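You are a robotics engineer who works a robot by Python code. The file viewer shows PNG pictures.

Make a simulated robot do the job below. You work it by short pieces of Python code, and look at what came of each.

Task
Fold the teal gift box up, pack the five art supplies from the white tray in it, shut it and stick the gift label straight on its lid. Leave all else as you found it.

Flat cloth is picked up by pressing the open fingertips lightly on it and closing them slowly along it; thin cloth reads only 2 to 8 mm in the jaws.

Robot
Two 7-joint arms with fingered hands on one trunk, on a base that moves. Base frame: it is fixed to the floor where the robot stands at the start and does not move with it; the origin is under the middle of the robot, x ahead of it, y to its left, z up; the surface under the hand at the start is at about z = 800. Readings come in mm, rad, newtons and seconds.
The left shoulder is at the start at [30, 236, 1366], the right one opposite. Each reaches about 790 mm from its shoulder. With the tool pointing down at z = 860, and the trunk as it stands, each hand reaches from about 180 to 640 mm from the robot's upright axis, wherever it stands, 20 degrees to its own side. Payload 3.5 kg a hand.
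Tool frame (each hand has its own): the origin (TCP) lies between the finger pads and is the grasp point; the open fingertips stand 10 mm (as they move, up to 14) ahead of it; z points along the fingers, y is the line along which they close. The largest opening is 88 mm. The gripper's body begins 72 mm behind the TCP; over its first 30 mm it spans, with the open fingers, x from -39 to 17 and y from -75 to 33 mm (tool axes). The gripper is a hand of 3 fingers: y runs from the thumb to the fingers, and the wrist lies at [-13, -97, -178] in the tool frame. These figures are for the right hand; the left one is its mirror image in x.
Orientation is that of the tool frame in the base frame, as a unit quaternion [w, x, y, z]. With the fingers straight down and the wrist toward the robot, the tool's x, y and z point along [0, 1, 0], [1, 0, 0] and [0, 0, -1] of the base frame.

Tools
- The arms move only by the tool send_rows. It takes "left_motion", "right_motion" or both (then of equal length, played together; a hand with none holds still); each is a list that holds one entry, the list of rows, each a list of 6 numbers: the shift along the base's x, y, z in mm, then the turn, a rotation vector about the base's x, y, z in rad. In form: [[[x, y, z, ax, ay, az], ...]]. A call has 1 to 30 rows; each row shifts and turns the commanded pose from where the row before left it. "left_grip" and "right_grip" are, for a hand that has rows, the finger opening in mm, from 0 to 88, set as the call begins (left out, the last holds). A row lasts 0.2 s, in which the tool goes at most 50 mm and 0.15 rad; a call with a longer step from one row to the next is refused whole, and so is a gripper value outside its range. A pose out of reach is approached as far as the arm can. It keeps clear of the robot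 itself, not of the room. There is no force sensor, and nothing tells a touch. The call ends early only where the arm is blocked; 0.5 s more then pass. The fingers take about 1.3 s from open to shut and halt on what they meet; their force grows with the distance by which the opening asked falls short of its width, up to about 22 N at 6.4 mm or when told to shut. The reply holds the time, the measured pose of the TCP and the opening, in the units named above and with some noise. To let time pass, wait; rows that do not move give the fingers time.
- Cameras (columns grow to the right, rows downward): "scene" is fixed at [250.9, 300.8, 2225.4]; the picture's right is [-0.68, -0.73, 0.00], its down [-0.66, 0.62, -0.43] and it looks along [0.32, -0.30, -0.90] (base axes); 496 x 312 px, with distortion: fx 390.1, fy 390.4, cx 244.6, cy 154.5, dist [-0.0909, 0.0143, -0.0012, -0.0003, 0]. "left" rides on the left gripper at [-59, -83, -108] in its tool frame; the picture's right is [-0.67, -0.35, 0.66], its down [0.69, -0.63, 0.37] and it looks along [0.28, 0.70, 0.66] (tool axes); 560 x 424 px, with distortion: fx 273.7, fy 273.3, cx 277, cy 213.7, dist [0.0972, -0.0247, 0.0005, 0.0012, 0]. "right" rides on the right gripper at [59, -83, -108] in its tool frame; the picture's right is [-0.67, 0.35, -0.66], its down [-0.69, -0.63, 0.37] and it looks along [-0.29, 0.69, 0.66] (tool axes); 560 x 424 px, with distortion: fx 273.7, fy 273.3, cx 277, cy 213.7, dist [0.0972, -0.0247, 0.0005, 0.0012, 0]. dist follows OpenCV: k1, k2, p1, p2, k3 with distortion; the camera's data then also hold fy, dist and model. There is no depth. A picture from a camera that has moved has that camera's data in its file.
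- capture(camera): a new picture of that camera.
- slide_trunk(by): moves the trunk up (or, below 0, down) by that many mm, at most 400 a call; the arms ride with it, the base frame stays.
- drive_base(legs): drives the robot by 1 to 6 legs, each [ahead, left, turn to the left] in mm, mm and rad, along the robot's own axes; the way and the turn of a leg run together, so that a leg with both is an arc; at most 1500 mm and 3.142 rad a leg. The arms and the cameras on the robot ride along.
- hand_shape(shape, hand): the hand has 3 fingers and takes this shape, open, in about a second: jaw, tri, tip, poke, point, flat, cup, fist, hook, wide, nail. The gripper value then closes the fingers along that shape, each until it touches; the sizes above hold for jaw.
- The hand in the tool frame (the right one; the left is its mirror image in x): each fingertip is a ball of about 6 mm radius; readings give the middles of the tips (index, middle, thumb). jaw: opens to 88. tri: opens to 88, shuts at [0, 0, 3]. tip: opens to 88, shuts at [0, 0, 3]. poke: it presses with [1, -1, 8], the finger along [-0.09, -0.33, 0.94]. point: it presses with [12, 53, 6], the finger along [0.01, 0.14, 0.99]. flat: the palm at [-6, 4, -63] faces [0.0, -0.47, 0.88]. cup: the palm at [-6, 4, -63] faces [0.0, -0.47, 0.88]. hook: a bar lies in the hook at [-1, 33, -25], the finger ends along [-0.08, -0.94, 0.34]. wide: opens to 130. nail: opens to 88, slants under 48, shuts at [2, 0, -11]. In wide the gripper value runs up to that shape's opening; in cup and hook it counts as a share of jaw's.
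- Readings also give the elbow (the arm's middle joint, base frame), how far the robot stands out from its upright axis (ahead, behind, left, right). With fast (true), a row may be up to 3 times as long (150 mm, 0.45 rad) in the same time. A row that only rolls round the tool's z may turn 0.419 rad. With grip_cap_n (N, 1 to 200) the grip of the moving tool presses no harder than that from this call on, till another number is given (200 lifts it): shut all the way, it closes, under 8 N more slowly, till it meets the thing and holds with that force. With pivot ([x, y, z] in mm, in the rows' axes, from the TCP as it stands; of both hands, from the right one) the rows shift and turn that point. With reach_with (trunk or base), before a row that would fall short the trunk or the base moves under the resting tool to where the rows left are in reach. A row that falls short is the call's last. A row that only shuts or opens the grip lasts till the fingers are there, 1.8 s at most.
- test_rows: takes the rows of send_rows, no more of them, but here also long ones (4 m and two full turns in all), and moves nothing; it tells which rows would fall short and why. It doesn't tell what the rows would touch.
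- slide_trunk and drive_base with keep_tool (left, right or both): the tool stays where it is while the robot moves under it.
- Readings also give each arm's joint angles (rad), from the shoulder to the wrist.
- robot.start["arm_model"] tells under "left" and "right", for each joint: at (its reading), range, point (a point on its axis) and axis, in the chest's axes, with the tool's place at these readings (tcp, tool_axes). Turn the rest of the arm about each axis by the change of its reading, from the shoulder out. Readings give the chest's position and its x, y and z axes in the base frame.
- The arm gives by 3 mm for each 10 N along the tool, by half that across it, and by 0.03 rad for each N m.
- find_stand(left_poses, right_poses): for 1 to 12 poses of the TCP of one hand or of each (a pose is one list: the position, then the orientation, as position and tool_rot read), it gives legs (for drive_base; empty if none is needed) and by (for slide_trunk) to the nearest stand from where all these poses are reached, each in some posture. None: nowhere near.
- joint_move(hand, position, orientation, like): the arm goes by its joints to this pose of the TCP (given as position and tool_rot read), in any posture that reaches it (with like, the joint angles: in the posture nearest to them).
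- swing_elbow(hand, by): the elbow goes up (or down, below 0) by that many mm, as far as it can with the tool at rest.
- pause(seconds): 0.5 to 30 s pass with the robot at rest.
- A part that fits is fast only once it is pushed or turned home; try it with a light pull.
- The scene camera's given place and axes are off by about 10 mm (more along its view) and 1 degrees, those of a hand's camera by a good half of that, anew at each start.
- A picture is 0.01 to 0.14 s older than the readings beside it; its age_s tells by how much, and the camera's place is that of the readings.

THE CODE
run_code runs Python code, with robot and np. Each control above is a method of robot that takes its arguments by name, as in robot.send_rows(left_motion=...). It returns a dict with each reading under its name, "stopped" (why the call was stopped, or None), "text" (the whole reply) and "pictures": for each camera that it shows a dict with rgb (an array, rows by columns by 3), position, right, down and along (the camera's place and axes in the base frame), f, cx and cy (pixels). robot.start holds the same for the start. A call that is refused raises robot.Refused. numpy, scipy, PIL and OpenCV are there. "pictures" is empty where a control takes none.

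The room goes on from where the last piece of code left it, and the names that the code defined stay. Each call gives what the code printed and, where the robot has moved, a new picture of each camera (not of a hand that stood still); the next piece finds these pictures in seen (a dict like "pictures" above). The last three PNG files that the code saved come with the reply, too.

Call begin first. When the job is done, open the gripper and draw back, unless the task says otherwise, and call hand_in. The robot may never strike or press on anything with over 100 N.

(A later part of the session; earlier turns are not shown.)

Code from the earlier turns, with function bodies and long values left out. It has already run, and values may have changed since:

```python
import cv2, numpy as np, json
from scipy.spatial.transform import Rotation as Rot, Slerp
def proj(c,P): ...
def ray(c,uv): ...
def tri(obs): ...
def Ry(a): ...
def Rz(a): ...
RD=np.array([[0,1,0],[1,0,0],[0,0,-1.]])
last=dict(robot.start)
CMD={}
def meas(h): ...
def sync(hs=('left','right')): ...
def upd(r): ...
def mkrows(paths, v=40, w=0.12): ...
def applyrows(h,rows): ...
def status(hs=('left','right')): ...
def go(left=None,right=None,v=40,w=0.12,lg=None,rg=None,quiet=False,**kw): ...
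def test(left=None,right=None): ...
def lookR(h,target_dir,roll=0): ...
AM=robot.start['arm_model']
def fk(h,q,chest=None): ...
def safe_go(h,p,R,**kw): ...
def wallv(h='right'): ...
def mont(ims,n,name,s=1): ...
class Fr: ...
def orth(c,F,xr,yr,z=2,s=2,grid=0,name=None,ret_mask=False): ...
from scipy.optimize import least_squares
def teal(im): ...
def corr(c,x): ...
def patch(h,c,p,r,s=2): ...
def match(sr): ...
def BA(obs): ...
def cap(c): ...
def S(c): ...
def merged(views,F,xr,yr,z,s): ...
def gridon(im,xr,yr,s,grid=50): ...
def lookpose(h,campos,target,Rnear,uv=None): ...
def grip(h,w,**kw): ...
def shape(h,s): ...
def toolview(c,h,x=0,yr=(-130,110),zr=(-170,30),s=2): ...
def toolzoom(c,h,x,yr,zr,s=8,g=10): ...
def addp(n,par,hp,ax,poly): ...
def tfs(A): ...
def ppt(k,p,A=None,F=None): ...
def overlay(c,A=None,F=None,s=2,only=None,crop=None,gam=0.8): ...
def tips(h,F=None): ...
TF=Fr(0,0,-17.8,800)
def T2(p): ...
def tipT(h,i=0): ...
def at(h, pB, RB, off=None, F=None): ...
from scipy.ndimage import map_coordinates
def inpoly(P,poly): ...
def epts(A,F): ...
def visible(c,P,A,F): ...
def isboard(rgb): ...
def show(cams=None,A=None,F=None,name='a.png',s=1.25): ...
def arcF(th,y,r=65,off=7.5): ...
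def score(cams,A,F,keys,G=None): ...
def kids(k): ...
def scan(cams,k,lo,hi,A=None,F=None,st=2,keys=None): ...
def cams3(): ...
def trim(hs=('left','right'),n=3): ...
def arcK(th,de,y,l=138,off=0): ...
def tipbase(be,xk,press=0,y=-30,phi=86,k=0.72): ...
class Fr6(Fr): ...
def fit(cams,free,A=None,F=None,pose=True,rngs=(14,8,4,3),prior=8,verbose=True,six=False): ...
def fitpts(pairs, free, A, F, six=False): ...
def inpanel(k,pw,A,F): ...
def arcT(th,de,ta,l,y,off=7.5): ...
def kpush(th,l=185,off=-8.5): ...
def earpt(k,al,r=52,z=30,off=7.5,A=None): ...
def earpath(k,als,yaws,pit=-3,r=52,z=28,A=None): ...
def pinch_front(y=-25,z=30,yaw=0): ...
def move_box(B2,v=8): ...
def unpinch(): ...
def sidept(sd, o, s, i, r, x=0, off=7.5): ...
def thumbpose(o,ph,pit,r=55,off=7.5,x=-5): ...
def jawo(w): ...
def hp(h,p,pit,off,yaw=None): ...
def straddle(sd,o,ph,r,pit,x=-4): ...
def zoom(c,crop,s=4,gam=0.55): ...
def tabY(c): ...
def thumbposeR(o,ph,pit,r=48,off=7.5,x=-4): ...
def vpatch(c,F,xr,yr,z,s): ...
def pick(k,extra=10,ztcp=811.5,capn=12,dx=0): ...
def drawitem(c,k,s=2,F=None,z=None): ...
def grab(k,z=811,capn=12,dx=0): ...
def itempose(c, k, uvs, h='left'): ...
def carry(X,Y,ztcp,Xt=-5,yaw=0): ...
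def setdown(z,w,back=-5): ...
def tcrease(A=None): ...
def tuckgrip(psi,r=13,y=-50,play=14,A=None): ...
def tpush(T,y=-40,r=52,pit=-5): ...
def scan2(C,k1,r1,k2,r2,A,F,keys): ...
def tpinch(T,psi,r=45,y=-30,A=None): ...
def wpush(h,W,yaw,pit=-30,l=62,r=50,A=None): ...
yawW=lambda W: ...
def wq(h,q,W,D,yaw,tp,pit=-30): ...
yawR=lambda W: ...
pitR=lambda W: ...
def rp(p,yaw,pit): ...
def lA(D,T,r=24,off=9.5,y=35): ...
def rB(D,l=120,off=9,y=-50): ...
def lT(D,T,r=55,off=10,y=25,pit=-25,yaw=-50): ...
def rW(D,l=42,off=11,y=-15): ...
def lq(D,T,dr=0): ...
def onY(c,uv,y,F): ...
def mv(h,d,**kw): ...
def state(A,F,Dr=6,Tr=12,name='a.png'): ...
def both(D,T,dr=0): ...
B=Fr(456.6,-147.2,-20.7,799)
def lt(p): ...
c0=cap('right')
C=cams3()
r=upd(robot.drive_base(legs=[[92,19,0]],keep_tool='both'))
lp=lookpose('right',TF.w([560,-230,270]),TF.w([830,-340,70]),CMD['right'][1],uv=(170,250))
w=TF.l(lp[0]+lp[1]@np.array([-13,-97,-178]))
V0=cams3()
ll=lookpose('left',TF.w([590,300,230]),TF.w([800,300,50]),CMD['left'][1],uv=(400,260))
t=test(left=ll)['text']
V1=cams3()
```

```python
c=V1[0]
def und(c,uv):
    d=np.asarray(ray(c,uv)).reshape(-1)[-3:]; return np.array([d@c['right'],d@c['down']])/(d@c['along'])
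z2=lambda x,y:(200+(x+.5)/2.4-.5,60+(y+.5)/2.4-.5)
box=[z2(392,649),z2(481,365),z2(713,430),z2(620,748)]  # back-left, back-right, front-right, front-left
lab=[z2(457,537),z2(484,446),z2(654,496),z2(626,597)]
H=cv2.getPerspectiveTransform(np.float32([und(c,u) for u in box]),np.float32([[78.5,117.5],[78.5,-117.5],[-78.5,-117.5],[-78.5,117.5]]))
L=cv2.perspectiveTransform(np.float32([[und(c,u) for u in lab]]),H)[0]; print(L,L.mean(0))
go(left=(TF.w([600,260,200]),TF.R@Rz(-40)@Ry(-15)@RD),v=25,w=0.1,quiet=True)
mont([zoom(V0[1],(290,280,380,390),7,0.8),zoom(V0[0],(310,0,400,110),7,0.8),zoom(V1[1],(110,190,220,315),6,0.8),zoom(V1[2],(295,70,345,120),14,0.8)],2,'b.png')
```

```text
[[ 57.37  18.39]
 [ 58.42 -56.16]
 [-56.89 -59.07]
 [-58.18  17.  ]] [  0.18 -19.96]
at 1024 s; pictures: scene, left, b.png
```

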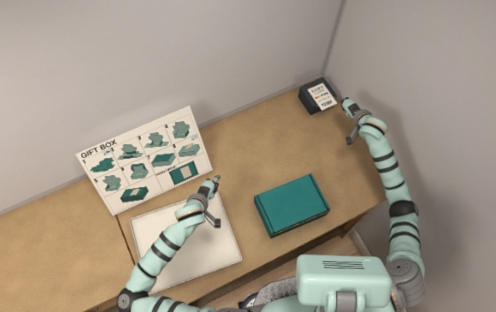

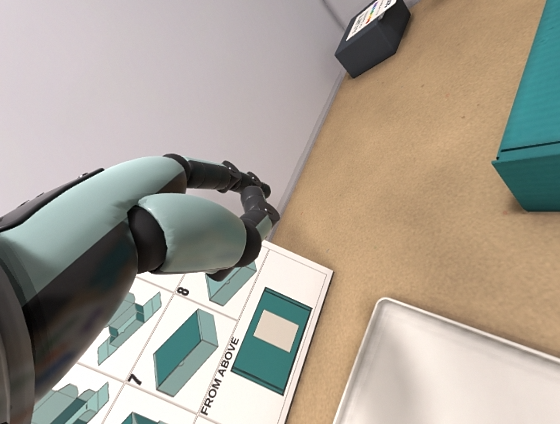

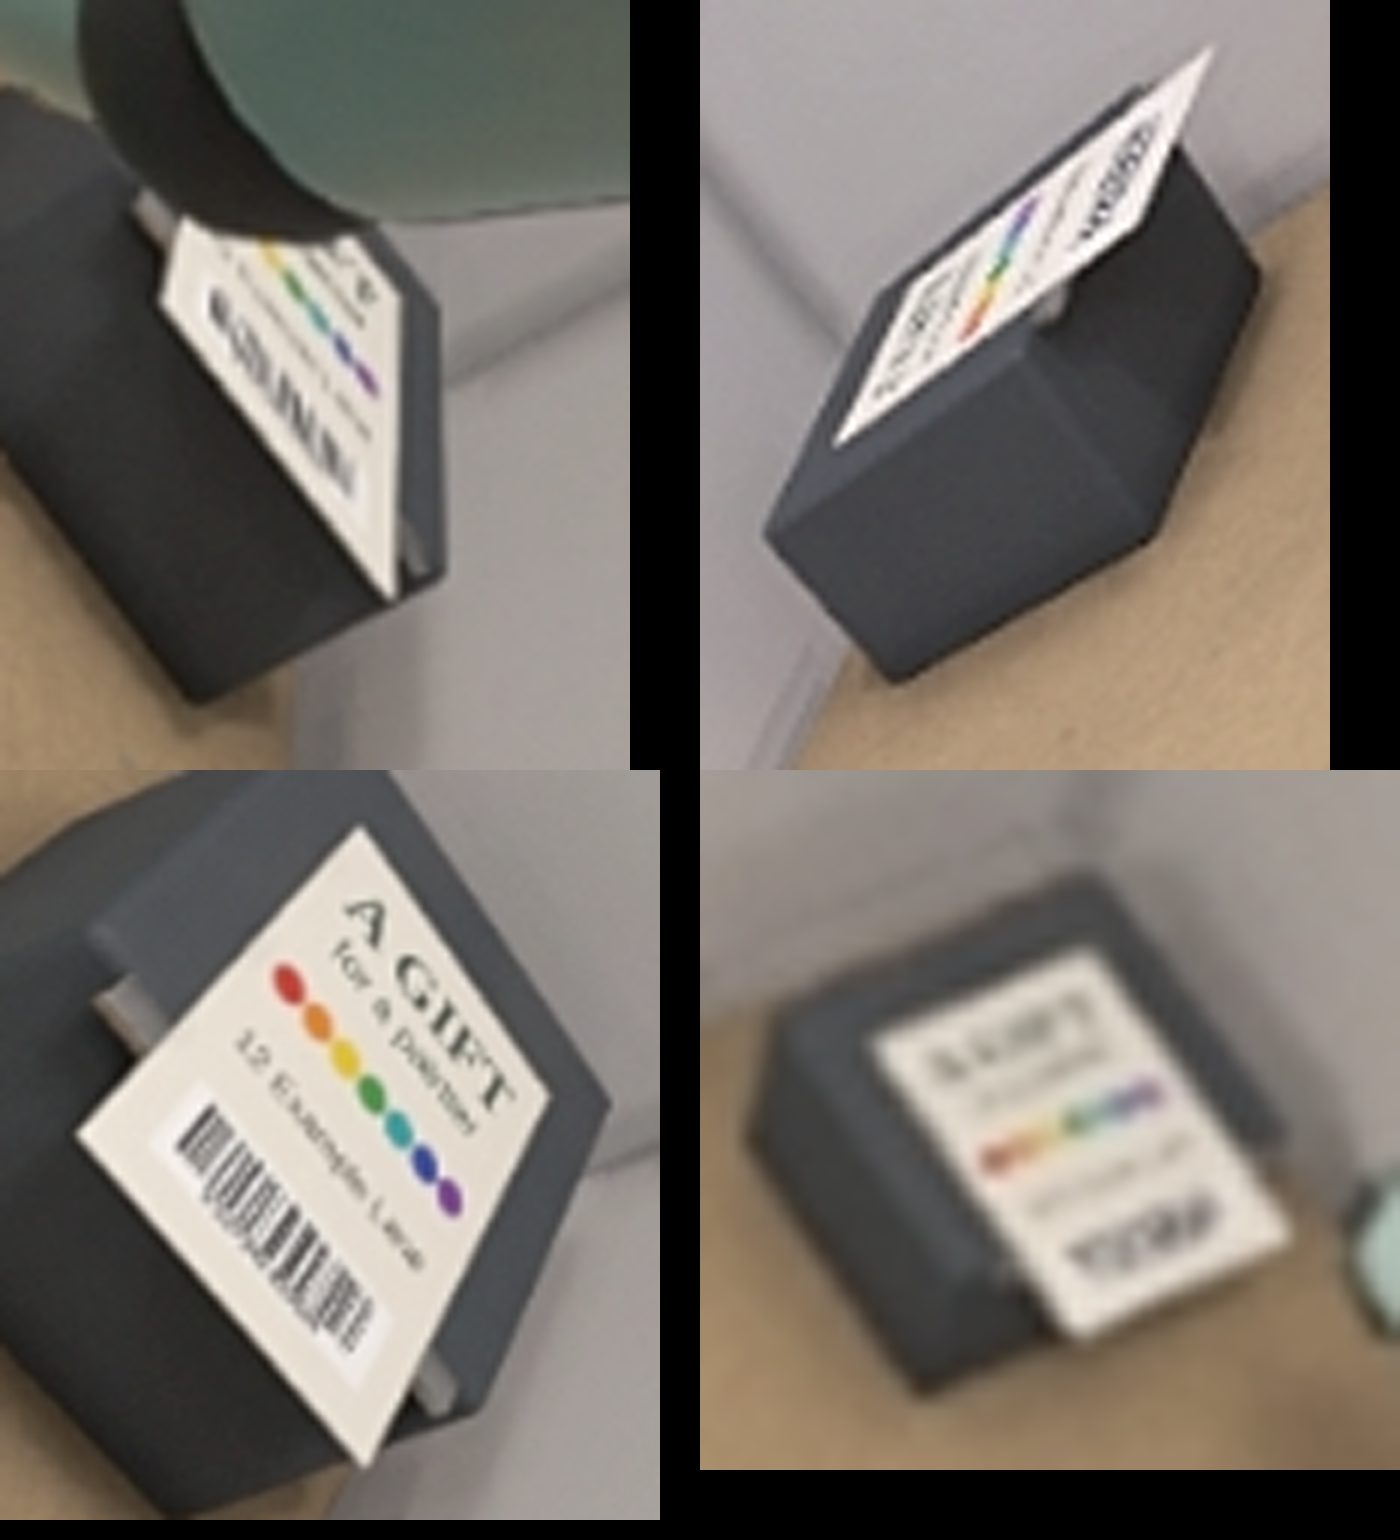

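```python
def zz(x0,y0,s,ox=0,oy=0): return lambda x,y:(x0+(x-ox+.5)/s-.5,y0+(y-oy+.5)/s-.5)
a=zz(290,280,7); b=zz(310,0,7,700); c_=zz(110,190,6,0,770); d=zz(295,70,14,700,770)
obs={'FL':[(V0[1],a(160,302)),(V0[0],b(1137,228)),(V1[1],c_(76,1133)),(V1[2],d(1078,1345))],
     'FR':[(V0[1],a(395,605)),(V0[0],b(1217,42)),(V1[1],c_(366,1471)),(V1[2],d(1295,1238))],
     'BR':[(V0[1],a(402,295)),(V0[0],b(920,285)),(V1[1],c_(552,1097)),(V1[2],d(1090,945))],
     'BL':[(V0[0],b(832,448)),(V1[1],c_(359,825)),(V1[2],d(868,1040))]}
LP={}
for k,o in obs.items():
    P=tri(o); P=P[0] if isinstance(P,tuple) else P; LP[k]=np.asarray(P); print(k,np.round(TF.l(P),1),[np.round(proj(c,P)-np.array(uv),1).tolist() for c,uv in o])
for i,j in (('FL','FR'),('BL','BR'),('FL','BL'),('FR','BR')): v=TF.l(LP[j])-TF.l(LP[i]); print(i,j,np.linalg.norm(v),np.degrees(np.arctan2(v[1],v[0])),v[2])
for k,o in {'dispFLtop':[(V0[1],a(100,160)),(V0[0],b(1018,358)),(V1[1],c_(92,940))],'dispFLbot':[(V0[0],b(1152,540)),(V1[1],(68,241))],'dispFRbot':[(V0[1],a(200,705)),(V0[0],b(1263,275)),(V1[1],c_(178,1518))],'barL':[(V0[1],a(135,205)),(V0[0],b(1050,320)),(V1[1],c_(97,1003))]}.items():
    P=tri(o); P=P[0] if isinstance(P,tuple) else P; print(k,np.round(TF.l(P),1))
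```

```text
FL [ 774.3 -299.8   71.9] [[-0.2, -0.5], [0.2, -0.4], [0.5, 1.5], [-0.3, -0.0]]
FR [ 777.6 -378.2   71.4] [[-0.2, -0.3], [-0.2, 0.3], [1.8, 1.1], [-0.2, 0.3]]
BR [ 894.3 -377.1   71. ] [[-0.1, 0.6], [-1.5, 0.6], [1.2, 1.2], [-0.1, 0.7]]
BL [ 892.8 -298.1   71.8] [[-0.4, 0.7], [1.7, 0.3], [0.1, 0.5]]
FL FR 78.47603292718875 -87.56748929975764 -0.47849110358254165
BL BR 79.07024095545727 -88.91340603655168 -0.7659449668473144
FL BL 118.52042299079064 0.8239261912698013 -0.11039313907031101
FR BR 116.68228892151248 0.5184703420178444 -0.39784700233508374
dispFLtop [ 809.  -279.4   67. ]
dispFLbot [ 808.9 -278.1   -1.5]
dispFRbot [ 810.4 -395.3   -0.8]
barL [ 800.7 -288.3   68.6]
at 1024 s; pictures: none, as the robot has not moved
```

```python
def quat(R): x,y,z,w=Rot.from_matrix(R).as_quat(); return [float(w),float(x),float(y),float(z)]
def pl(p,R): return [*map(float,p),*quat(R)]
G=TF.w([787,-339,71.5])
opts={'thumb below -60':TF.R@Ry(-60)@RD,'thumb below -60 yaw-20':TF.R@Rz(-20)@Ry(-60)@RD,'palm up':TF.R@Ry(-90)@RD@Rz(180),'palm up yaw-20':TF.R@Rz(-20)@Ry(-90)@RD@Rz(180),'palm up yaw-45':TF.R@Rz(-45)@Ry(-90)@RD@Rz(180)}
for k,R in opts.items():
    r=robot.find_stand(right_poses=[pl(G,R),pl(G-TF.R@np.array([60,0,-20]),R)])
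    print(k,np.round(TF.l(G+R@np.array([-13,-97,-178]))),r['text'][:300])
p,R,pts,ax=fk('right',last['right_joint angles']); print([np.round(TF.l(x)) for x in pts])
print([(j['range']) for j in robot.start['arm_model']['right']['joints']] if 'joints' in robot.start['arm_model']['right'] else robot.start['arm_model']['right'])
```

```text
thumb below -60 [ 584. -352.   76.] legs: [[0.0, -75.0, 0.0]]
by: -200.0
thumb below -60 yaw-20 [ 592. -282.   76.] legs: []
by: -200.0
palm up [ 609. -326.  168.] legs: [[0.0, 0.0, 0.262]]
by: -200.0
palm up yaw-20 [ 624. -266.  168.] legs: [[0.0, 0.0, 0.262]]
by: -200.0
palm up yaw-45 [ 670. -204.  168.] legs: [[0.0, 0.0, 0.262]]
by: -200.0
[array([ 75., -11., 364.]), array([ 77., -78., 369.]), array([ 123., -137.,  319.]), array([ 254., -271.,  218.]), array([ 344., -285.,  248.]), array([ 510., -273.,  349.]), array([ 558., -282.,  325.])]
{'at': [-0.04328, 0.52761, 0.25831, 1.88304, 1.04859, -1.52193, 0.37402], 'range': [[-1.15192, 2.96706], [-0.40143, 2.56563], [-2.56563, 2.56563], [0.03491, 2.51327], [-2.86234, 2.86234], [-2.86234, 2.86234], [-3.00197, 3.00197]], 'point': [[37.5, -171.0, 1.4], [36.7, -238.4, 1.6], [33.0, -283.9, -76.3], [52.4, -397.0, -255.5], [145.3, -419.1, -246.3], [326.9, -432.0, -178.0], [360.2, -432.1, -221.7]], 'axis': [[-0.0005, -0.9549, 0.297], [-0.9991, 0.0128, 0.0395], [-0.0406, -0.5045, -0.8624], [-0.2467, -0.8314, 0.498], [0.9339, -0.0667, 0.3513], [0.5548, -0.8065, -0.2043], [0.6062, -0.0016, -0.7953]], 'slides': [False, False, False, False, False, False, False], 'tcp': [424.7, -419.7, -355.3], 'tool_axes': [[0.0, 1.0, -0.002], [1.0, 0.0, 0.0055], [0.0055, -0.002, -1.0]]}
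at 1024 s; pictures: scene
```

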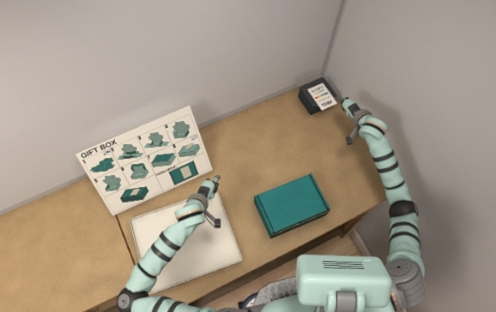

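```python
rng_=np.array(AM['right']['range'])
def chest_after(turn=0,du=0,dv=0):
    x,y,hd=last['robot x, y, heading']; o=np.array([x,y,0]); Rt=Rz(turn)
    return (o+Rt@(np.array(last['chest position'])-o)+TF.R@np.array([du,dv,0]),Rt@np.array(last['chest axes']).T)
def ik(h,p,R,q0,chest=None,wq_=0.3):
    rg=np.array(AM[h]['range'])
    def f(q):
        pp,RR,pts,_=fk(h,q,chest); return np.r_[pp-p,200*Rot.from_matrix(RR@R.T).as_rotvec(),wq_*(q-q0)]
    s=least_squares(f,np.clip(q0,rg[:,0]+.02,rg[:,1]-.02),bounds=(rg[:,0]+.01,rg[:,1]-.01))
    pts=fk(h,s.x,chest)[2]
    return s.x,float(np.linalg.norm(s.fun[:6])),np.round(TF.l(pts[3]))
def PU(yaw,tilt,F=TF): return F.R@Rz(yaw)@Ry(-90+tilt)@RD@Rz(180)
G=TF.w([786,-330,71.5])
print(np.round(TF.R.T@PU(-15,4),2))
for turn in (15,25):
  for nm,q0 in (('A',[0.85,0.5,-0.1,1.0,0.8,-1.0,-2.7]),('A2',[0.85,0.5,-0.1,1.0,-0.3,-1.0,2.7]),('B',[0.85,0.5,-0.1,1.0,-2.3,1.0,0.2]),('B2',[0.85,0.5,-0.1,1.0,2.6,1.0,0.2])):
    q,e,el=ik('right',G,PU(-15,4),np.array(q0),chest_after(turn)); 
    q2,e2,el2=ik('right',B.w([-47,-11,113]),PU(-15,20,B),q,chest_after(0,-90))
    print(turn,nm,np.round(q,2),round(e,1),el,'| place',np.round(q2,2),round(e2,1),el2)
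```

```text
[[-0.26 -0.07  0.96]
 [-0.97  0.02 -0.26]
 [ 0.   -1.   -0.07]]
15 A [ 0.77  0.69 -0.05  0.82  0.71 -0.84 -2.74] 0.0 [ 344. -216.  205.] | place [ 0.34 -0.39 -0.28  2.    0.16 -2.12 -2.17] 0.0 [ 73.  33. 100.]
15 A2 [ 0.92  0.33  0.88  0.83  0.22 -0.95  2.99] 0.0 [ 375. -131.  191.] | place [-0.07 -0.39 -0.12  2.14  0.27 -1.25  2.99] 122.9 [-25.  42.  87.]
15 B [ 0.78  0.77 -0.26  0.83 -2.74  0.78  0.1 ] 0.0 [ 343. -231.  218.] | place [ 1.55  0.69 -1.63  2.04 -2.85  1.69  1.43] 0.0 [ 259. -221.  364.]
15 B2 [ 0.92  0.33  0.88  0.83  2.85  0.95 -0.65] 0.0 [ 375. -131.  191.] | place [ 0.34 -0.39 -0.28  2.    1.84  2.12 -0.49] 0.0 [ 73.  33. 100.]
25 A [ 0.48  0.81  0.15  1.05  0.76 -0.92 -2.67] 0.0 [ 341. -228.  186.] | place [ 0.34 -0.39 -0.28  2.    0.16 -2.12 -2.17] 0.0 [ 73.  33. 100.]
25 A2 [ 0.75  0.38  1.02  1.07  0.34 -1.11  2.99] 0.0 [ 387. -112.  160.] | place [-0.07 -0.39 -0.12  2.14  0.27 -1.25  2.99] 122.9 [-25.  42.  87.]
25 B [ 0.47  0.94 -0.07  1.05 -2.74  0.84  0.18] 0.0 [ 339. -249.  208.] | place [ 1.55  0.69 -1.63  2.04 -2.85  1.69  1.43] 0.0 [ 259. -221.  364.]
25 B2 [ 0.78  0.36  1.07  1.07  2.85  1.11 -0.79] 0.0 [ 392. -106.  163.] | place [ 0.34 -0.39 -0.28  2.    1.84  2.12 -0.49] 0.0 [ 73.  33. 100.]
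at 1024 s; pictures: none, as the robot has not moved
```

```python
go(right=(TF.w([620,-230,240]),TF.R@Rz(0)@Ry(-20)@RD),v=20,w=0.1); print(wallv())
r=upd(robot.drive_base(legs=[[0,0,0.35]],keep_tool='right')); print(r['text'][-250:],TF.l([r['robot x, y, heading'][0],r['robot x, y, heading'][1],800]))
trim(); status(); print(wallv(),TF.l(CMD['left'][0]))
q0=np.array(last['right_joint angles'])
P1=(TF.w([650,-270,200]),PU(-5,10))
q1,e,el=ik('right',*P1,np.r_[q0[:6],-2.7]); print(np.round(q1,2),e,el)
path=[fk('right',q0+(q1-q0)*s)[:2] for s in np.linspace(0,1,9)[1:-1]]+[P1]
for p,R in path: print(np.round(TF.l(p)),np.round(TF.l(p+R@np.array([59,-83,-108]))))
print(test(right=path)['text'][:300])
```

```text
right pos [ 520.2 -408.  1040. ] err [ 0.19  0.52 -0.  ] rerr(deg) [-0.52 -0.14 -0.47] w 0.0 q [ 0.77  0.63 -0.01  1.75  1.07 -1.58  0.62]
[-263, -266, -236, -237]
 left (down, up): [-245.0, 209.0]
robot x, y, heading: [113.7, 141.1, -0.175]
stands out: [554.0, 261.0, 561.0, 540.0]
chest position: [120.5, 135.1, 1169.4]
chest axes: [[0.9782, -0.1703, -0.119], [0.1716, 0.9852, 0.0003], [0.1172, -0.0207, 0.9929]] [ 65.12 169.1    0.  ]
left pos [644.4 249.3 998.9] err [ 0. -0.  0.] rerr(deg) [-0.  0.  0.] w 0.3 q [ 0.68  1.12 -0.43  2.15  1.28 -1.24  0.86]
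right pos [ 519.  -410.6 1037.8] err [0. 0. 0.] rerr(deg) [ 0.  0. -0.] w 0.0 q [ 0.28  0.85  0.47  2.02  1.24 -1.66  0.71]
[-282, -283, -242, -242] [537.34 434.36 198.9 ]
[ 0.29  0.78  0.39  1.89  1.21 -1.81 -2.36] 0.00036138767159579055 [ 255. -266.  167.]
[ 615. -245.  230.] [ 490. -189.  287.]
[ 615. -259.  221.] [ 481. -214.  267.]
[ 618. -271.  216.] [ 478. -244.  257.]
[ 624. -280.  214.] [ 481. -274.  255.]
[ 630. -284.  212.] [ 492. -300.  262.]
[ 638. -284.  210.] [ 508. -318.  274.]
[ 645. -279.  206.] [ 530. -325.  288.]
[ 650. -270.  200.] [ 553. -321.  300.]
every row is in reach
right fingertips at the last pose, as now bent (base frame): [[536.0, -461.0, 1003.0], [541.0, -448.0, 1000.0], [536.0, -453.0, 1000.0]]
at 1029 s; pictures: scene, right, left
```

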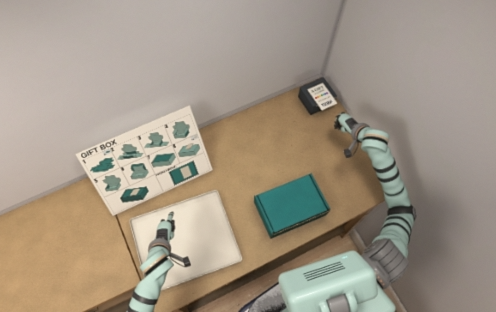

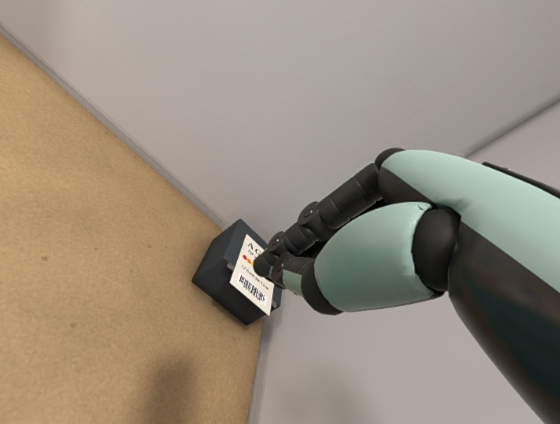

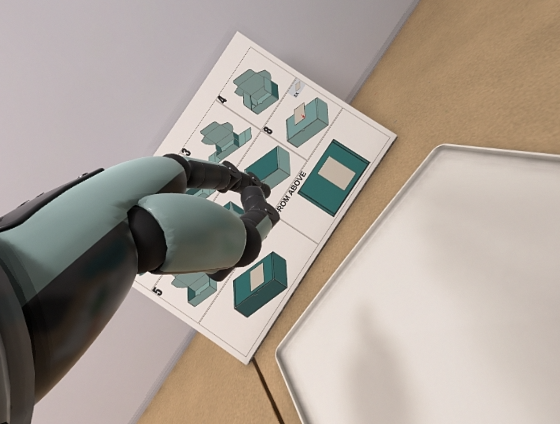

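```python
for i in range(0,8,2):
    ok=go(right=path[i:i+2],v=20,w=0.12); print(wallv(),np.round(TF.l(last['right_elbow'])))
    if not ok or min(wallv())<-370: break
grip('right',30)
P2=(TF.w([725,-318,85]),PU(-5,4))
print(np.round(ik('right',*P2,np.array(last['right_joint angles']))[0],2),test(right=[P2,(TF.w([786,-325,71.5]),PU(-5,4))])['text'][:300])
```

```text
right pos [ 506.5 -433.3 1023.3] err [-0.33  1.09  2.14] rerr(deg) [-0.13 -0.22 -0.04] w 0.0 q [ 0.21  0.98  0.39  2.    1.25 -1.57  0.02]
[-308, -301, -241, -242] [ 238. -313.  207.]
right pos [ 507.9 -456.1 1015.2] err [-0.3   0.9   1.69] rerr(deg) [-0.07 -0.18  0.06] w 0.0 q [ 0.16  1.1   0.29  1.97  1.26 -1.47 -0.69]
[-327, -315, -242, -244] [ 228. -328.  237.]
right pos [ 520.4 -464.5 1010.7] err [-0.3   0.74  0.6 ] rerr(deg) [ 0.13  0.19 -0.1 ] w 0.0 q [ 0.14  1.21  0.19  1.93  1.28 -1.39 -1.41]
[-340, -325, -243, -245] [ 223. -344.  264.]
right pos [ 534.  -455.3 1001.2] err [-2.35  0.48  1.2 ] rerr(deg) [0.08 0.22 0.05] w 0.0 q [ 0.13  1.32  0.07  1.9   1.29 -1.3  -2.14]
[-348, -331, -242, -245] [ 224. -349.  292.]
right w 27.4 [[5.1, 21.5, 4.0], [-9.1, 20.8, 4.1], [0.3, -20.9, 2.3]]
[ 0.34  1.02 -0.14  1.34  1.01 -0.82 -2.61] every row is in reach
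right fingertips at the last pose, as now bent (base frame): [[649.0, -555.0, 852.0], [654.0, -542.0, 852.0], [652.0, -551.0, 894.0]]
at 1038 s; pictures: scene, right
```

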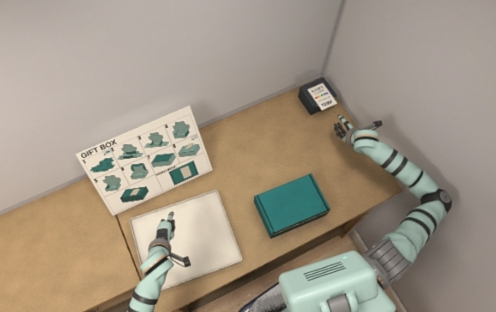

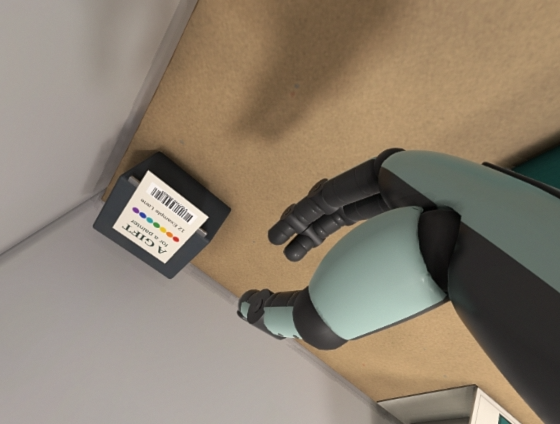

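```python
W0=cap('right')
go(right=(TF.w([695,-295,140]),PU(-5,6)),v=15); print(wallv(),np.round(TF.l(last['right_elbow']))); W1=cap('right')
if min(wallv())>-372:
    go(right=(TF.w([735,-322,78]),PU(-5,4)),v=12); print(wallv(),np.round(TF.l(last['right_elbow']))); W2=cap('right')
def labmask(c):
    x=c['rgb'].astype(float); g=x.mean(2); return (g>170)&(x[...,0]-x[...,2]<45)&(x[...,0]-x[...,2]>4)
def drawl(c,P,s=2):
    im=cv2.resize(c['rgb'],None,fx=s,fy=s,interpolation=cv2.INTER_CUBIC); uv=(proj(c,np.array(P))+.5)*s-.5
    cv2.polylines(im,[np.int32(np.round(uv*8))],True,(255,0,0),1,cv2.LINE_AA,3); return im
LPa=[LP[k] for k in ('FL','FR','BR','BL')]
mont([drawl(c,LPa)[200:,:760] for c in (W1,W2)],2,'b.png')
```

```text
right pos [ 571.2 -493.2  941. ] err [-0.35  0.14  1.  ] rerr(deg) [0.08 0.24 0.2 ] w 27.5 q [ 0.24  1.13 -0.04  1.64  1.09 -1.08 -2.38]
[-322, -321, -266, -269] [ 248. -324.  242.]
right pos [ 601.8 -531.5  878. ] err [ 0.42 -0.23  0.  ] rerr(deg) [-0.11  0.29 -0.1 ] w 27.5 q [ 0.37  1.01 -0.15  1.3   1.03 -0.82 -2.65]
[-293, -310, -291, -295] [ 277. -297.  217.]
at 1042 s; pictures: scene, right, b.png
```

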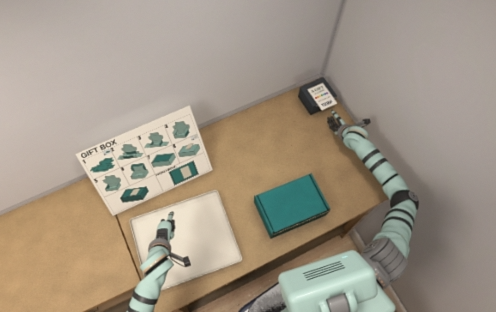

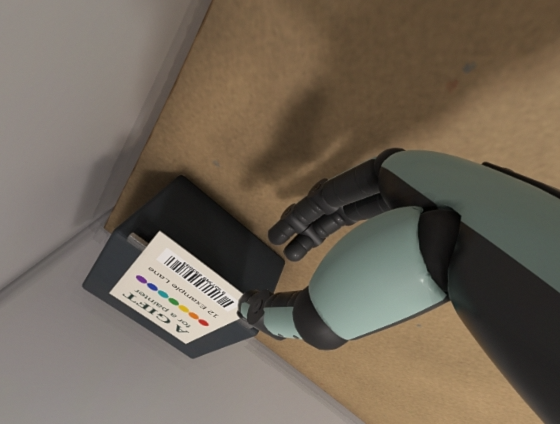

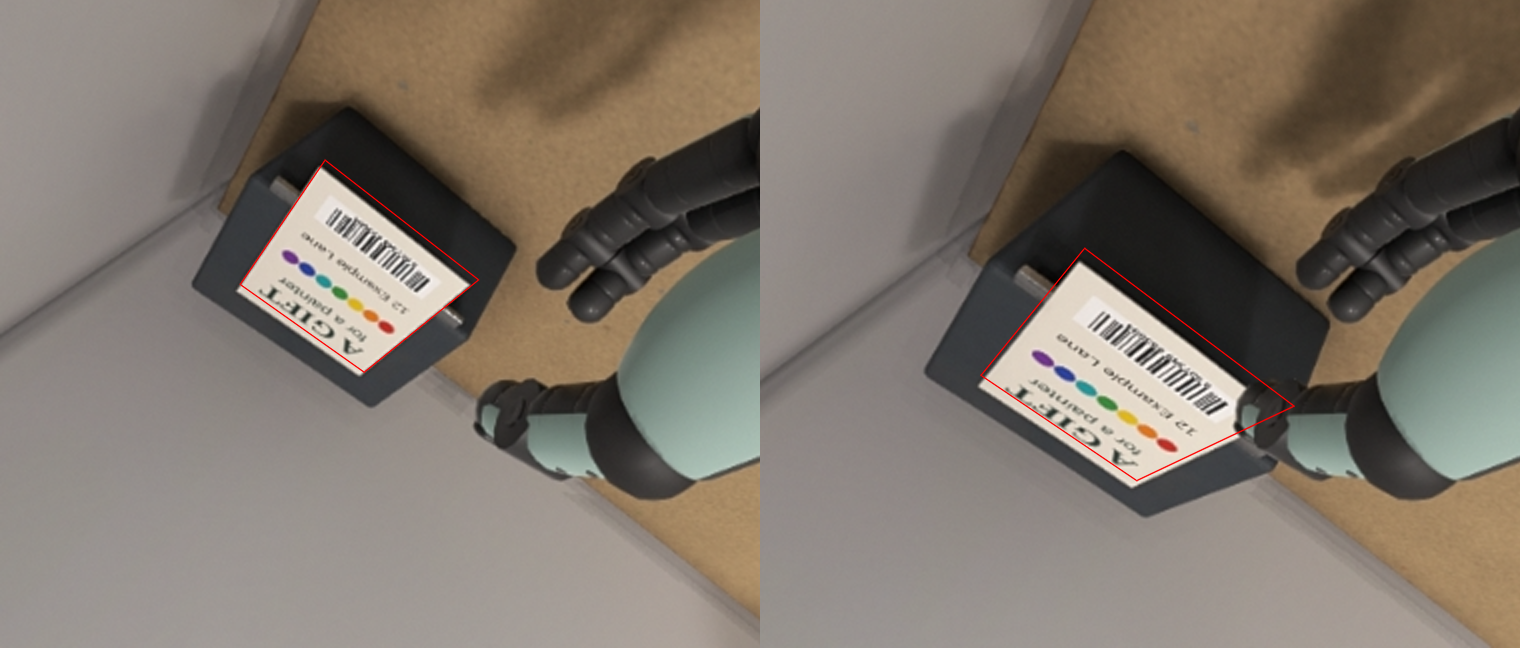

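```python
def labcorners(o,R,L=116,Wd=77): return np.array([[-L/2,Wd/2,0],[-L/2,-Wd/2,0],[L/2,-Wd/2,0],[L/2,Wd/2,0]])@R.T+o
def fitlab(cams,o,R,L=116,Wd=77,free='xyzaLW',rngs=(12,6,3,2),thr=18,skip=None,verbose=True):
    names='xyzrpaLW'; idx=[names.index(k) for k in free]; x=np.zeros(8)
    def unp(x): return o+x[:3],R@Rot.from_rotvec(np.radians(x[3:6])).as_matrix(),L+x[6],Wd+x[7]
    ts=np.linspace(0.04,0.96,24)
    def ep(x):
        Cn=labcorners(*unp(x)); P=np.concatenate([Cn[i]+ts[:,None]*(Cn[(i+1)%4]-Cn[i]) for i in range(4)]); Dv=np.concatenate([np.tile((Cn[(i+1)%4]-Cn[i])/100,(len(ts),1)) for i in range(4)]); return P,Dv,Cn.mean(0)
    G=[cv2.GaussianBlur(c['rgb'][...,0].astype(np.float32),(0,0),0.6) for c in cams]
    for rg in rngs:
        P,Dv,ce=ep(x); obs=[]
        for c,g in zip(cams,G):
            uv=np.nan_to_num(proj(c,P),nan=-99); t=np.nan_to_num(proj(c,P+Dv),nan=-98)-uv; t/=np.linalg.norm(t,axis=1,keepdims=True)+1e-9; n=np.c_[t[:,1],-t[:,0]]
            n*=np.sign(((uv-proj(c,ce))*n).sum(1))[:,None]
            r=rg*(0.4 if c.get('name')=='scene' else 1)+0.5; ss=np.arange(-r-3,r+3.01,0.25); q=uv[:,None]+n[:,None]*ss[None,:,None]
            v=map_coordinates(g,[q[...,1],q[...,0]],order=1,mode='nearest'); d=-np.gradient(v,0.25,axis=1)
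            inside=np.roll(v,8,1); top=np.percentile(map_coordinates(g,proj(c,ce+0.93*(P-ce)).T[::-1],order=1,mode='nearest'),70)
            sc=d*(abs(ss)<=r)*(inside>0.78*top); j=sc.argmax(1)
            ok=(sc.max(1)>thr)&(uv[:,0]>3)&(uv[:,0]<g.shape[1]-4)&(uv[:,1]>3)&(uv[:,1]<g.shape[0]-4); i=np.where(ok)[0]
            obs.append((c,i,uv[i]+n[i]*ss[j[i]][:,None],n[i]))
        def f(y):
            xx=x.copy(); xx[idx]=y; P,_,_=ep(xx); return np.concatenate([np.nan_to_num(((proj(c,P[i])-u)*n).sum(1)) for c,i,u,n in obs if len(i)]+[y*0.01])
        s=least_squares(f,x[idx]+1e-3,loss='cauchy',f_scale=max(0.5,rg/4)); x[idx]=s.x
    res=s.fun[:-len(idx)]
    if verbose: print('x',np.round(x,2),'n',[np.bincount(i//len(ts),minlength=4).tolist() for c,i,u,n in obs],'inl',int((abs(res)<0.7).sum()),len(res))
    return unp(x)
o0=np.mean(LPa,0)+TF.R@np.array([3,0,1]); R0l=TF.R@Rz(1)
lab=fitlab([W0,W1,W2],o0,R0l); print(TF.l(lab[0]),Rot.from_matrix(TF.R.T@lab[1]).as_euler('ZYX',degrees=True),lab[2:],np.round(TF.l(labcorners(*lab)),1))
lab2=fitlab([W2],lab[0],lab[1],117,78,free='xyzrpa'); print(TF.l(lab2[0]),Rot.from_matrix(TF.R.T@lab2[1]).as_euler('ZYX',degrees=True))
mont([drawl(c,labcorners(*lab))[200:,:760] for c in (W1,W2)],2,'b.png')
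```

```text
x [-3.06  0.74  3.22  0.    0.   -0.   -0.76 -0.6 ] n [[24, 24, 24, 24], [24, 24, 24, 24], [20, 24, 24, 19]] inl 246 279
[ 834.62 -338.54   75.75] [1. 0. 0.] (np.float64(115.24166085625222), np.float64(76.40054475637098)) [[ 776.3 -301.3   75.7]
 [ 777.7 -377.7   75.7]
 [ 892.9 -375.7   75.7]
 [ 891.6 -299.3   75.7]]
x [ 5.    0.03 -2.26  0.1  -0.15 -0.11  0.    0.  ] n [[19, 24, 24, 19]] inl 86 86
[ 839.37 -336.98   73.48] [ 0.89 -0.15  0.1 ]
at 1042 s; pictures: b.png
```

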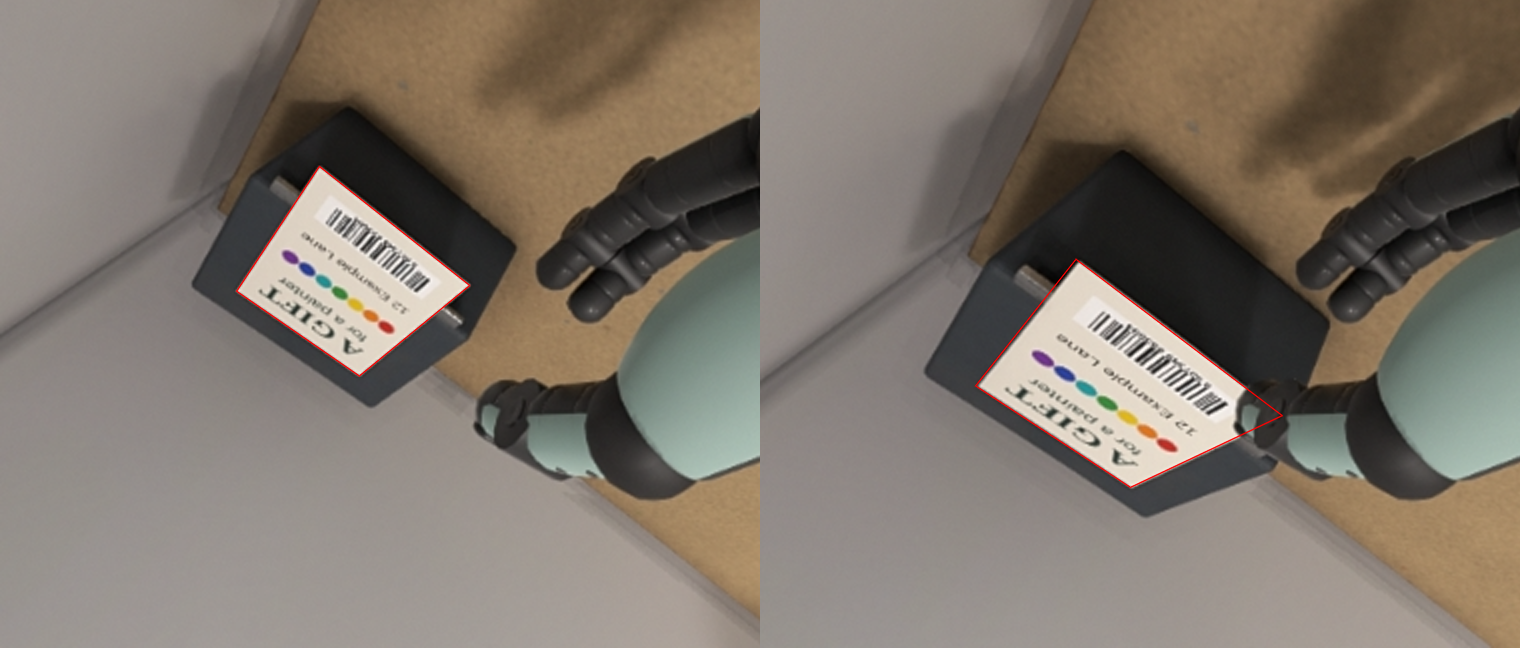

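```python
RG=PU(-5,3)
go(right=[(TF.w([760,-330,75.5]),RG),(TF.w([784,-332,75]),RG)],v=5); print(wallv())
W3=cap('right')
lab3=fitlab([W3],lab[0],lab[1],115.2,76.3,free='xyzrpa')
p,R=meas('right'); print('corners in tool',np.round((labcorners(*lab3)-p)@R,1)); print(np.round(TF.l(labcorners(*lab3)),1)); print(tips('right',TF))
mont([drawl(W3,labcorners(*lab3),3)[400:,100:1200]],1,'b.png')
```

```text
right pos [ 645.7 -555.5  876.7] err [0.72 0.27 1.7 ] rerr(deg) [0.02 0.15 0.18] w 27.5 q [ 0.59  0.95 -0.23  0.97  1.12 -0.73 -2.9 ]
[-263, -292, -302, -305]
x [ 1.08  0.31  0.73  0.04  0.01 -0.01  0.    0.  ] n [[14, 24, 24, 9]] inl 71 71
corners in tool [[-30.    0.7  -9.8]
 [ 45.9   0.4  -2.1]
 [ 34.2  -5.9 112.3]
 [-41.7  -5.6 104.6]]
[[ 777.3 -300.8   76.5]
 [ 778.6 -377.1   76.5]
 [ 893.8 -375.1   76.4]
 [ 892.5 -298.8   76.5]]
[[ 786.98 -336.86   55.02]
 [ 788.31 -322.72   55.7 ]
 [ 788.01 -332.09   97.44]]
at 1044 s; pictures: scene, right, b.png
```

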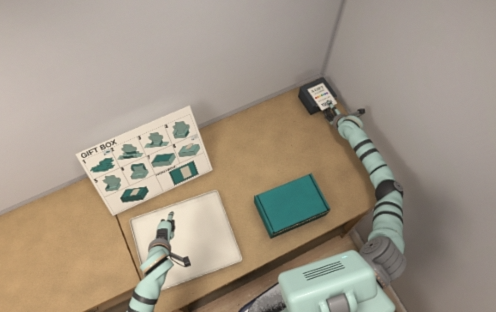

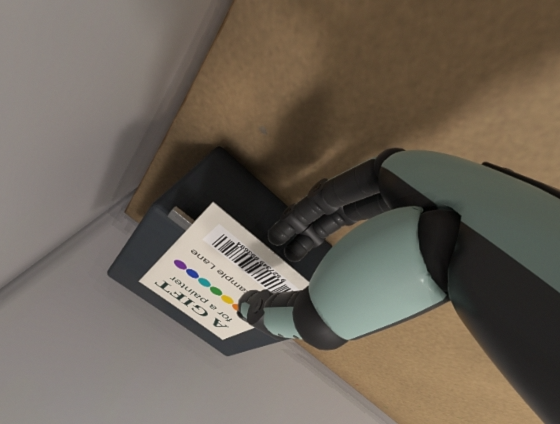

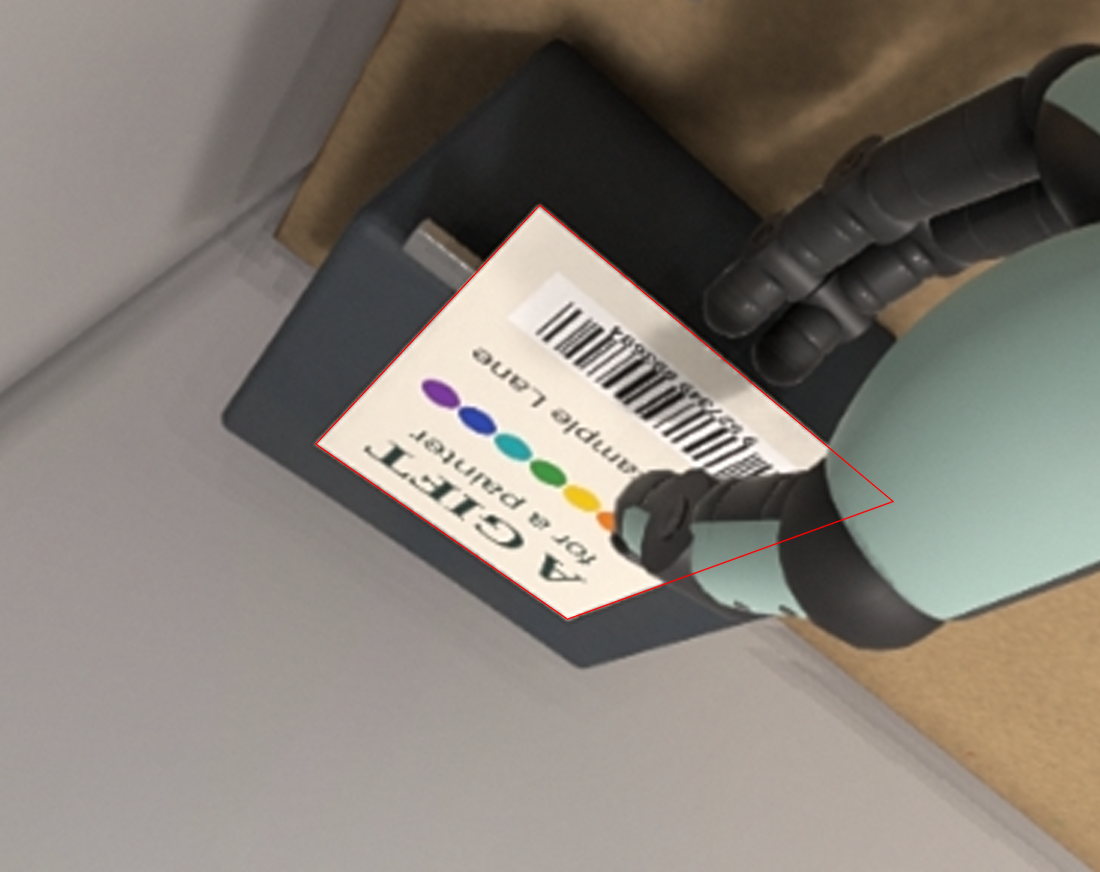

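```python
go(right=(TF.w([786,-332,75]),RG),v=2)
grip('right',0,grip_cap_n=15); robot.pause(seconds=0.5)
W4=cap('right'); lab4=fitlab([W4],lab3[0],lab3[1],115.2,76.3,free='xyzrpa')
p,R=meas('right'); print('corners in tool',np.round((labcorners(*lab4)-p)@R,1)); print(np.round(TF.l(labcorners(*lab4)),1)); status(['right'])
mont([drawl(W4,labcorners(*lab4),3)[400:,100:1200]],1,'b.png')
```

```text
right pos [ 646.7 -555.3  876.8] err [-0.18  1.08  1.8 ] rerr(deg) [0.15 0.24 0.18] w 27.5 q [ 0.6   0.94 -0.23  0.96  1.12 -0.72 -2.9 ]
right w 0.0 [[4.9, 1.9, 3.7], [-9.8, 3.1, 2.7], [-0.6, -6.1, 1.6]]
x [-1.8   1.6   2.64 -3.45 -1.5   0.7   0.    0.  ] n [[10, 24, 24, 19]] inl 77 77
corners in tool [[-29.5   2.1 -13.1]
 [ 46.2  -2.9  -4.7]
 [ 33.  -12.3 109.4]
 [-42.7  -7.3 101. ]]
[[ 774.7 -300.6   75.4]
 [ 776.9 -376.8   79.9]
 [ 892.  -373.3   82.9]
 [ 889.8 -297.1   78.3]]
right pos [ 646.5 -555.3  876.7] err [-0.38  1.08  1.7 ] rerr(deg) [0.08 0.2  0.14] w 0.0 q [ 0.6   0.94 -0.23  0.96  1.12 -0.73 -2.9 ]
at 1047 s; pictures: scene, right, b.png
```

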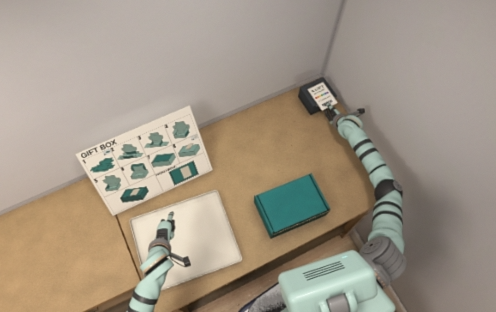

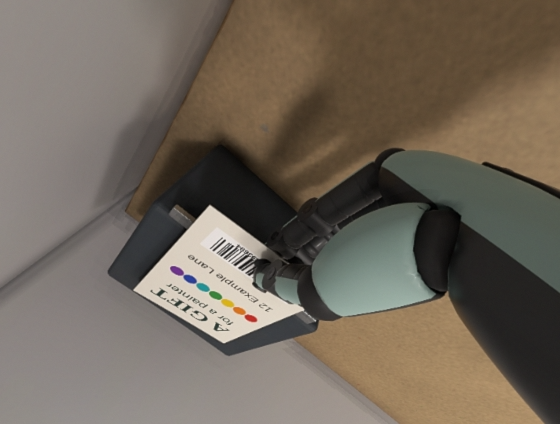

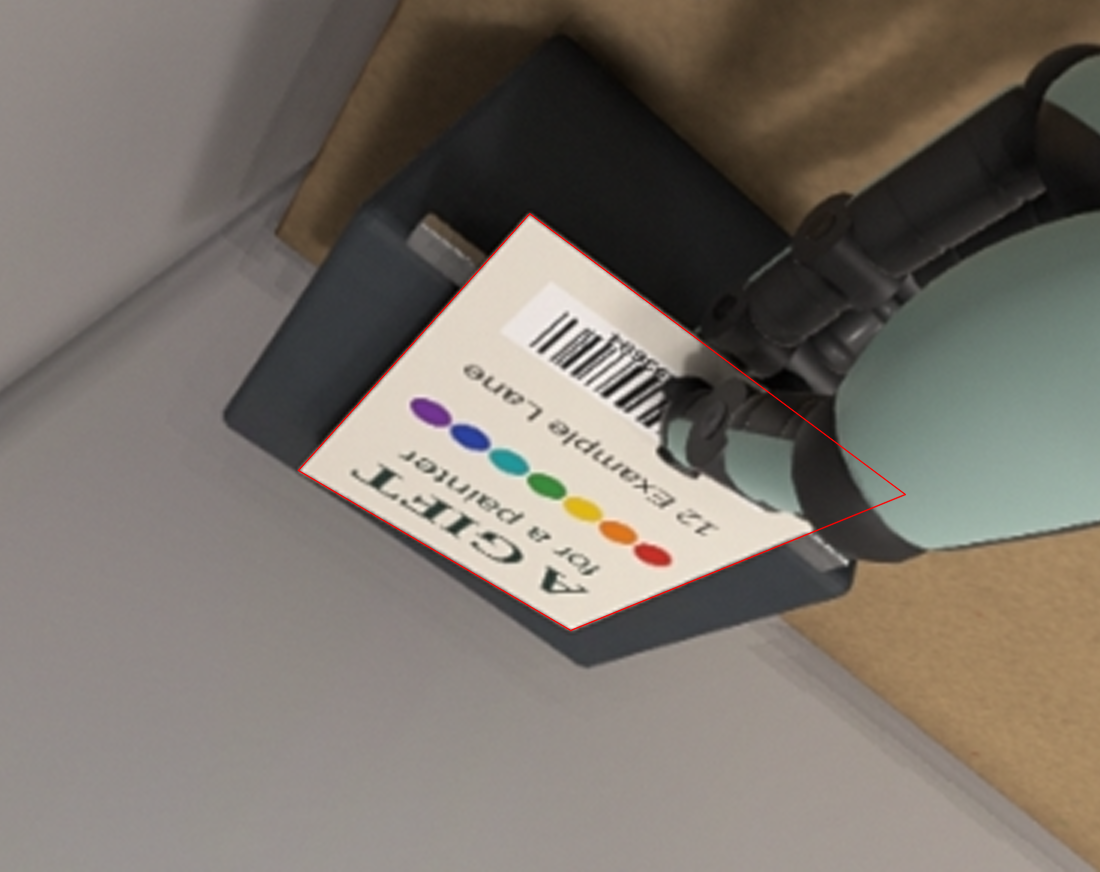

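```python
def inhand(lab,h='right'):
    p,R=meas(h); return (lab[0]-p)@R,R.T@lab[1]
IH=inhand(lab4)
def labnow(cams=None,IH_=None,free='xyzrpa',**kw):
    cams=cams or [cap('right')]; p,R=meas('right'); ih=IH_ or IH
    l=fitlab(cams,p+R@ih[0],R@ih[1],115.2,76.3,free=free,**kw); ih2=inhand(l)
    print('tool corners',np.round(labcorners(ih2[0],ih2[1],115.2,76.3),1).tolist()); return cams,l,ih2
go(right=[(TF.w([780,-331,82]),RG),(TF.w([760,-328,95]),RG)],v=3)
cams,l,IH=labnow()
go(right=(TF.w([690,-300,140]),PU(-5,6)),v=8); print(wallv())
cams,l,IH=labnow()
mont([drawl(cams[0],labcorners(*l),2)],1,'b.png')
```

```text
right pos [ 622.7 -544.   895.8] err [-0.65  0.63  0.8 ] rerr(deg) [0.04 0.27 0.07] w 0.0 q [ 0.47  1.   -0.16  1.19  1.07 -0.82 -2.74]
x [ 0.86 -0.12  2.5  -1.14 -0.42  0.39  0.    0.  ] n [[10, 24, 24, 19]] inl 77 77
tool corners [[-29.2, 0.7, -12.5], [46.3, -5.9, -3.7], [32.3, -16.0, 110.2], [-43.2, -9.5, 101.4]]
right pos [ 564.2 -495.8  942.2] err [-1.06  0.77  2.2 ] rerr(deg) [ 0.38  0.07 -0.04] w 0.0 q [ 0.21  1.16 -0.03  1.65  1.11 -1.05 -2.38]
[-327, -326, -271, -275]
x [-0.63  1.18 -0.72  5.61 -2.59 -0.7   0.    0.  ] n [[9, 24, 24, 20]] inl 77 77
tool corners [[-30.8, 0.4, -13.2], [45.0, 1.3, -4.5], [32.2, -14.0, 109.0], [-43.6, -15.0, 100.3]]
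at 1053 s; pictures: scene, right, b.png
```

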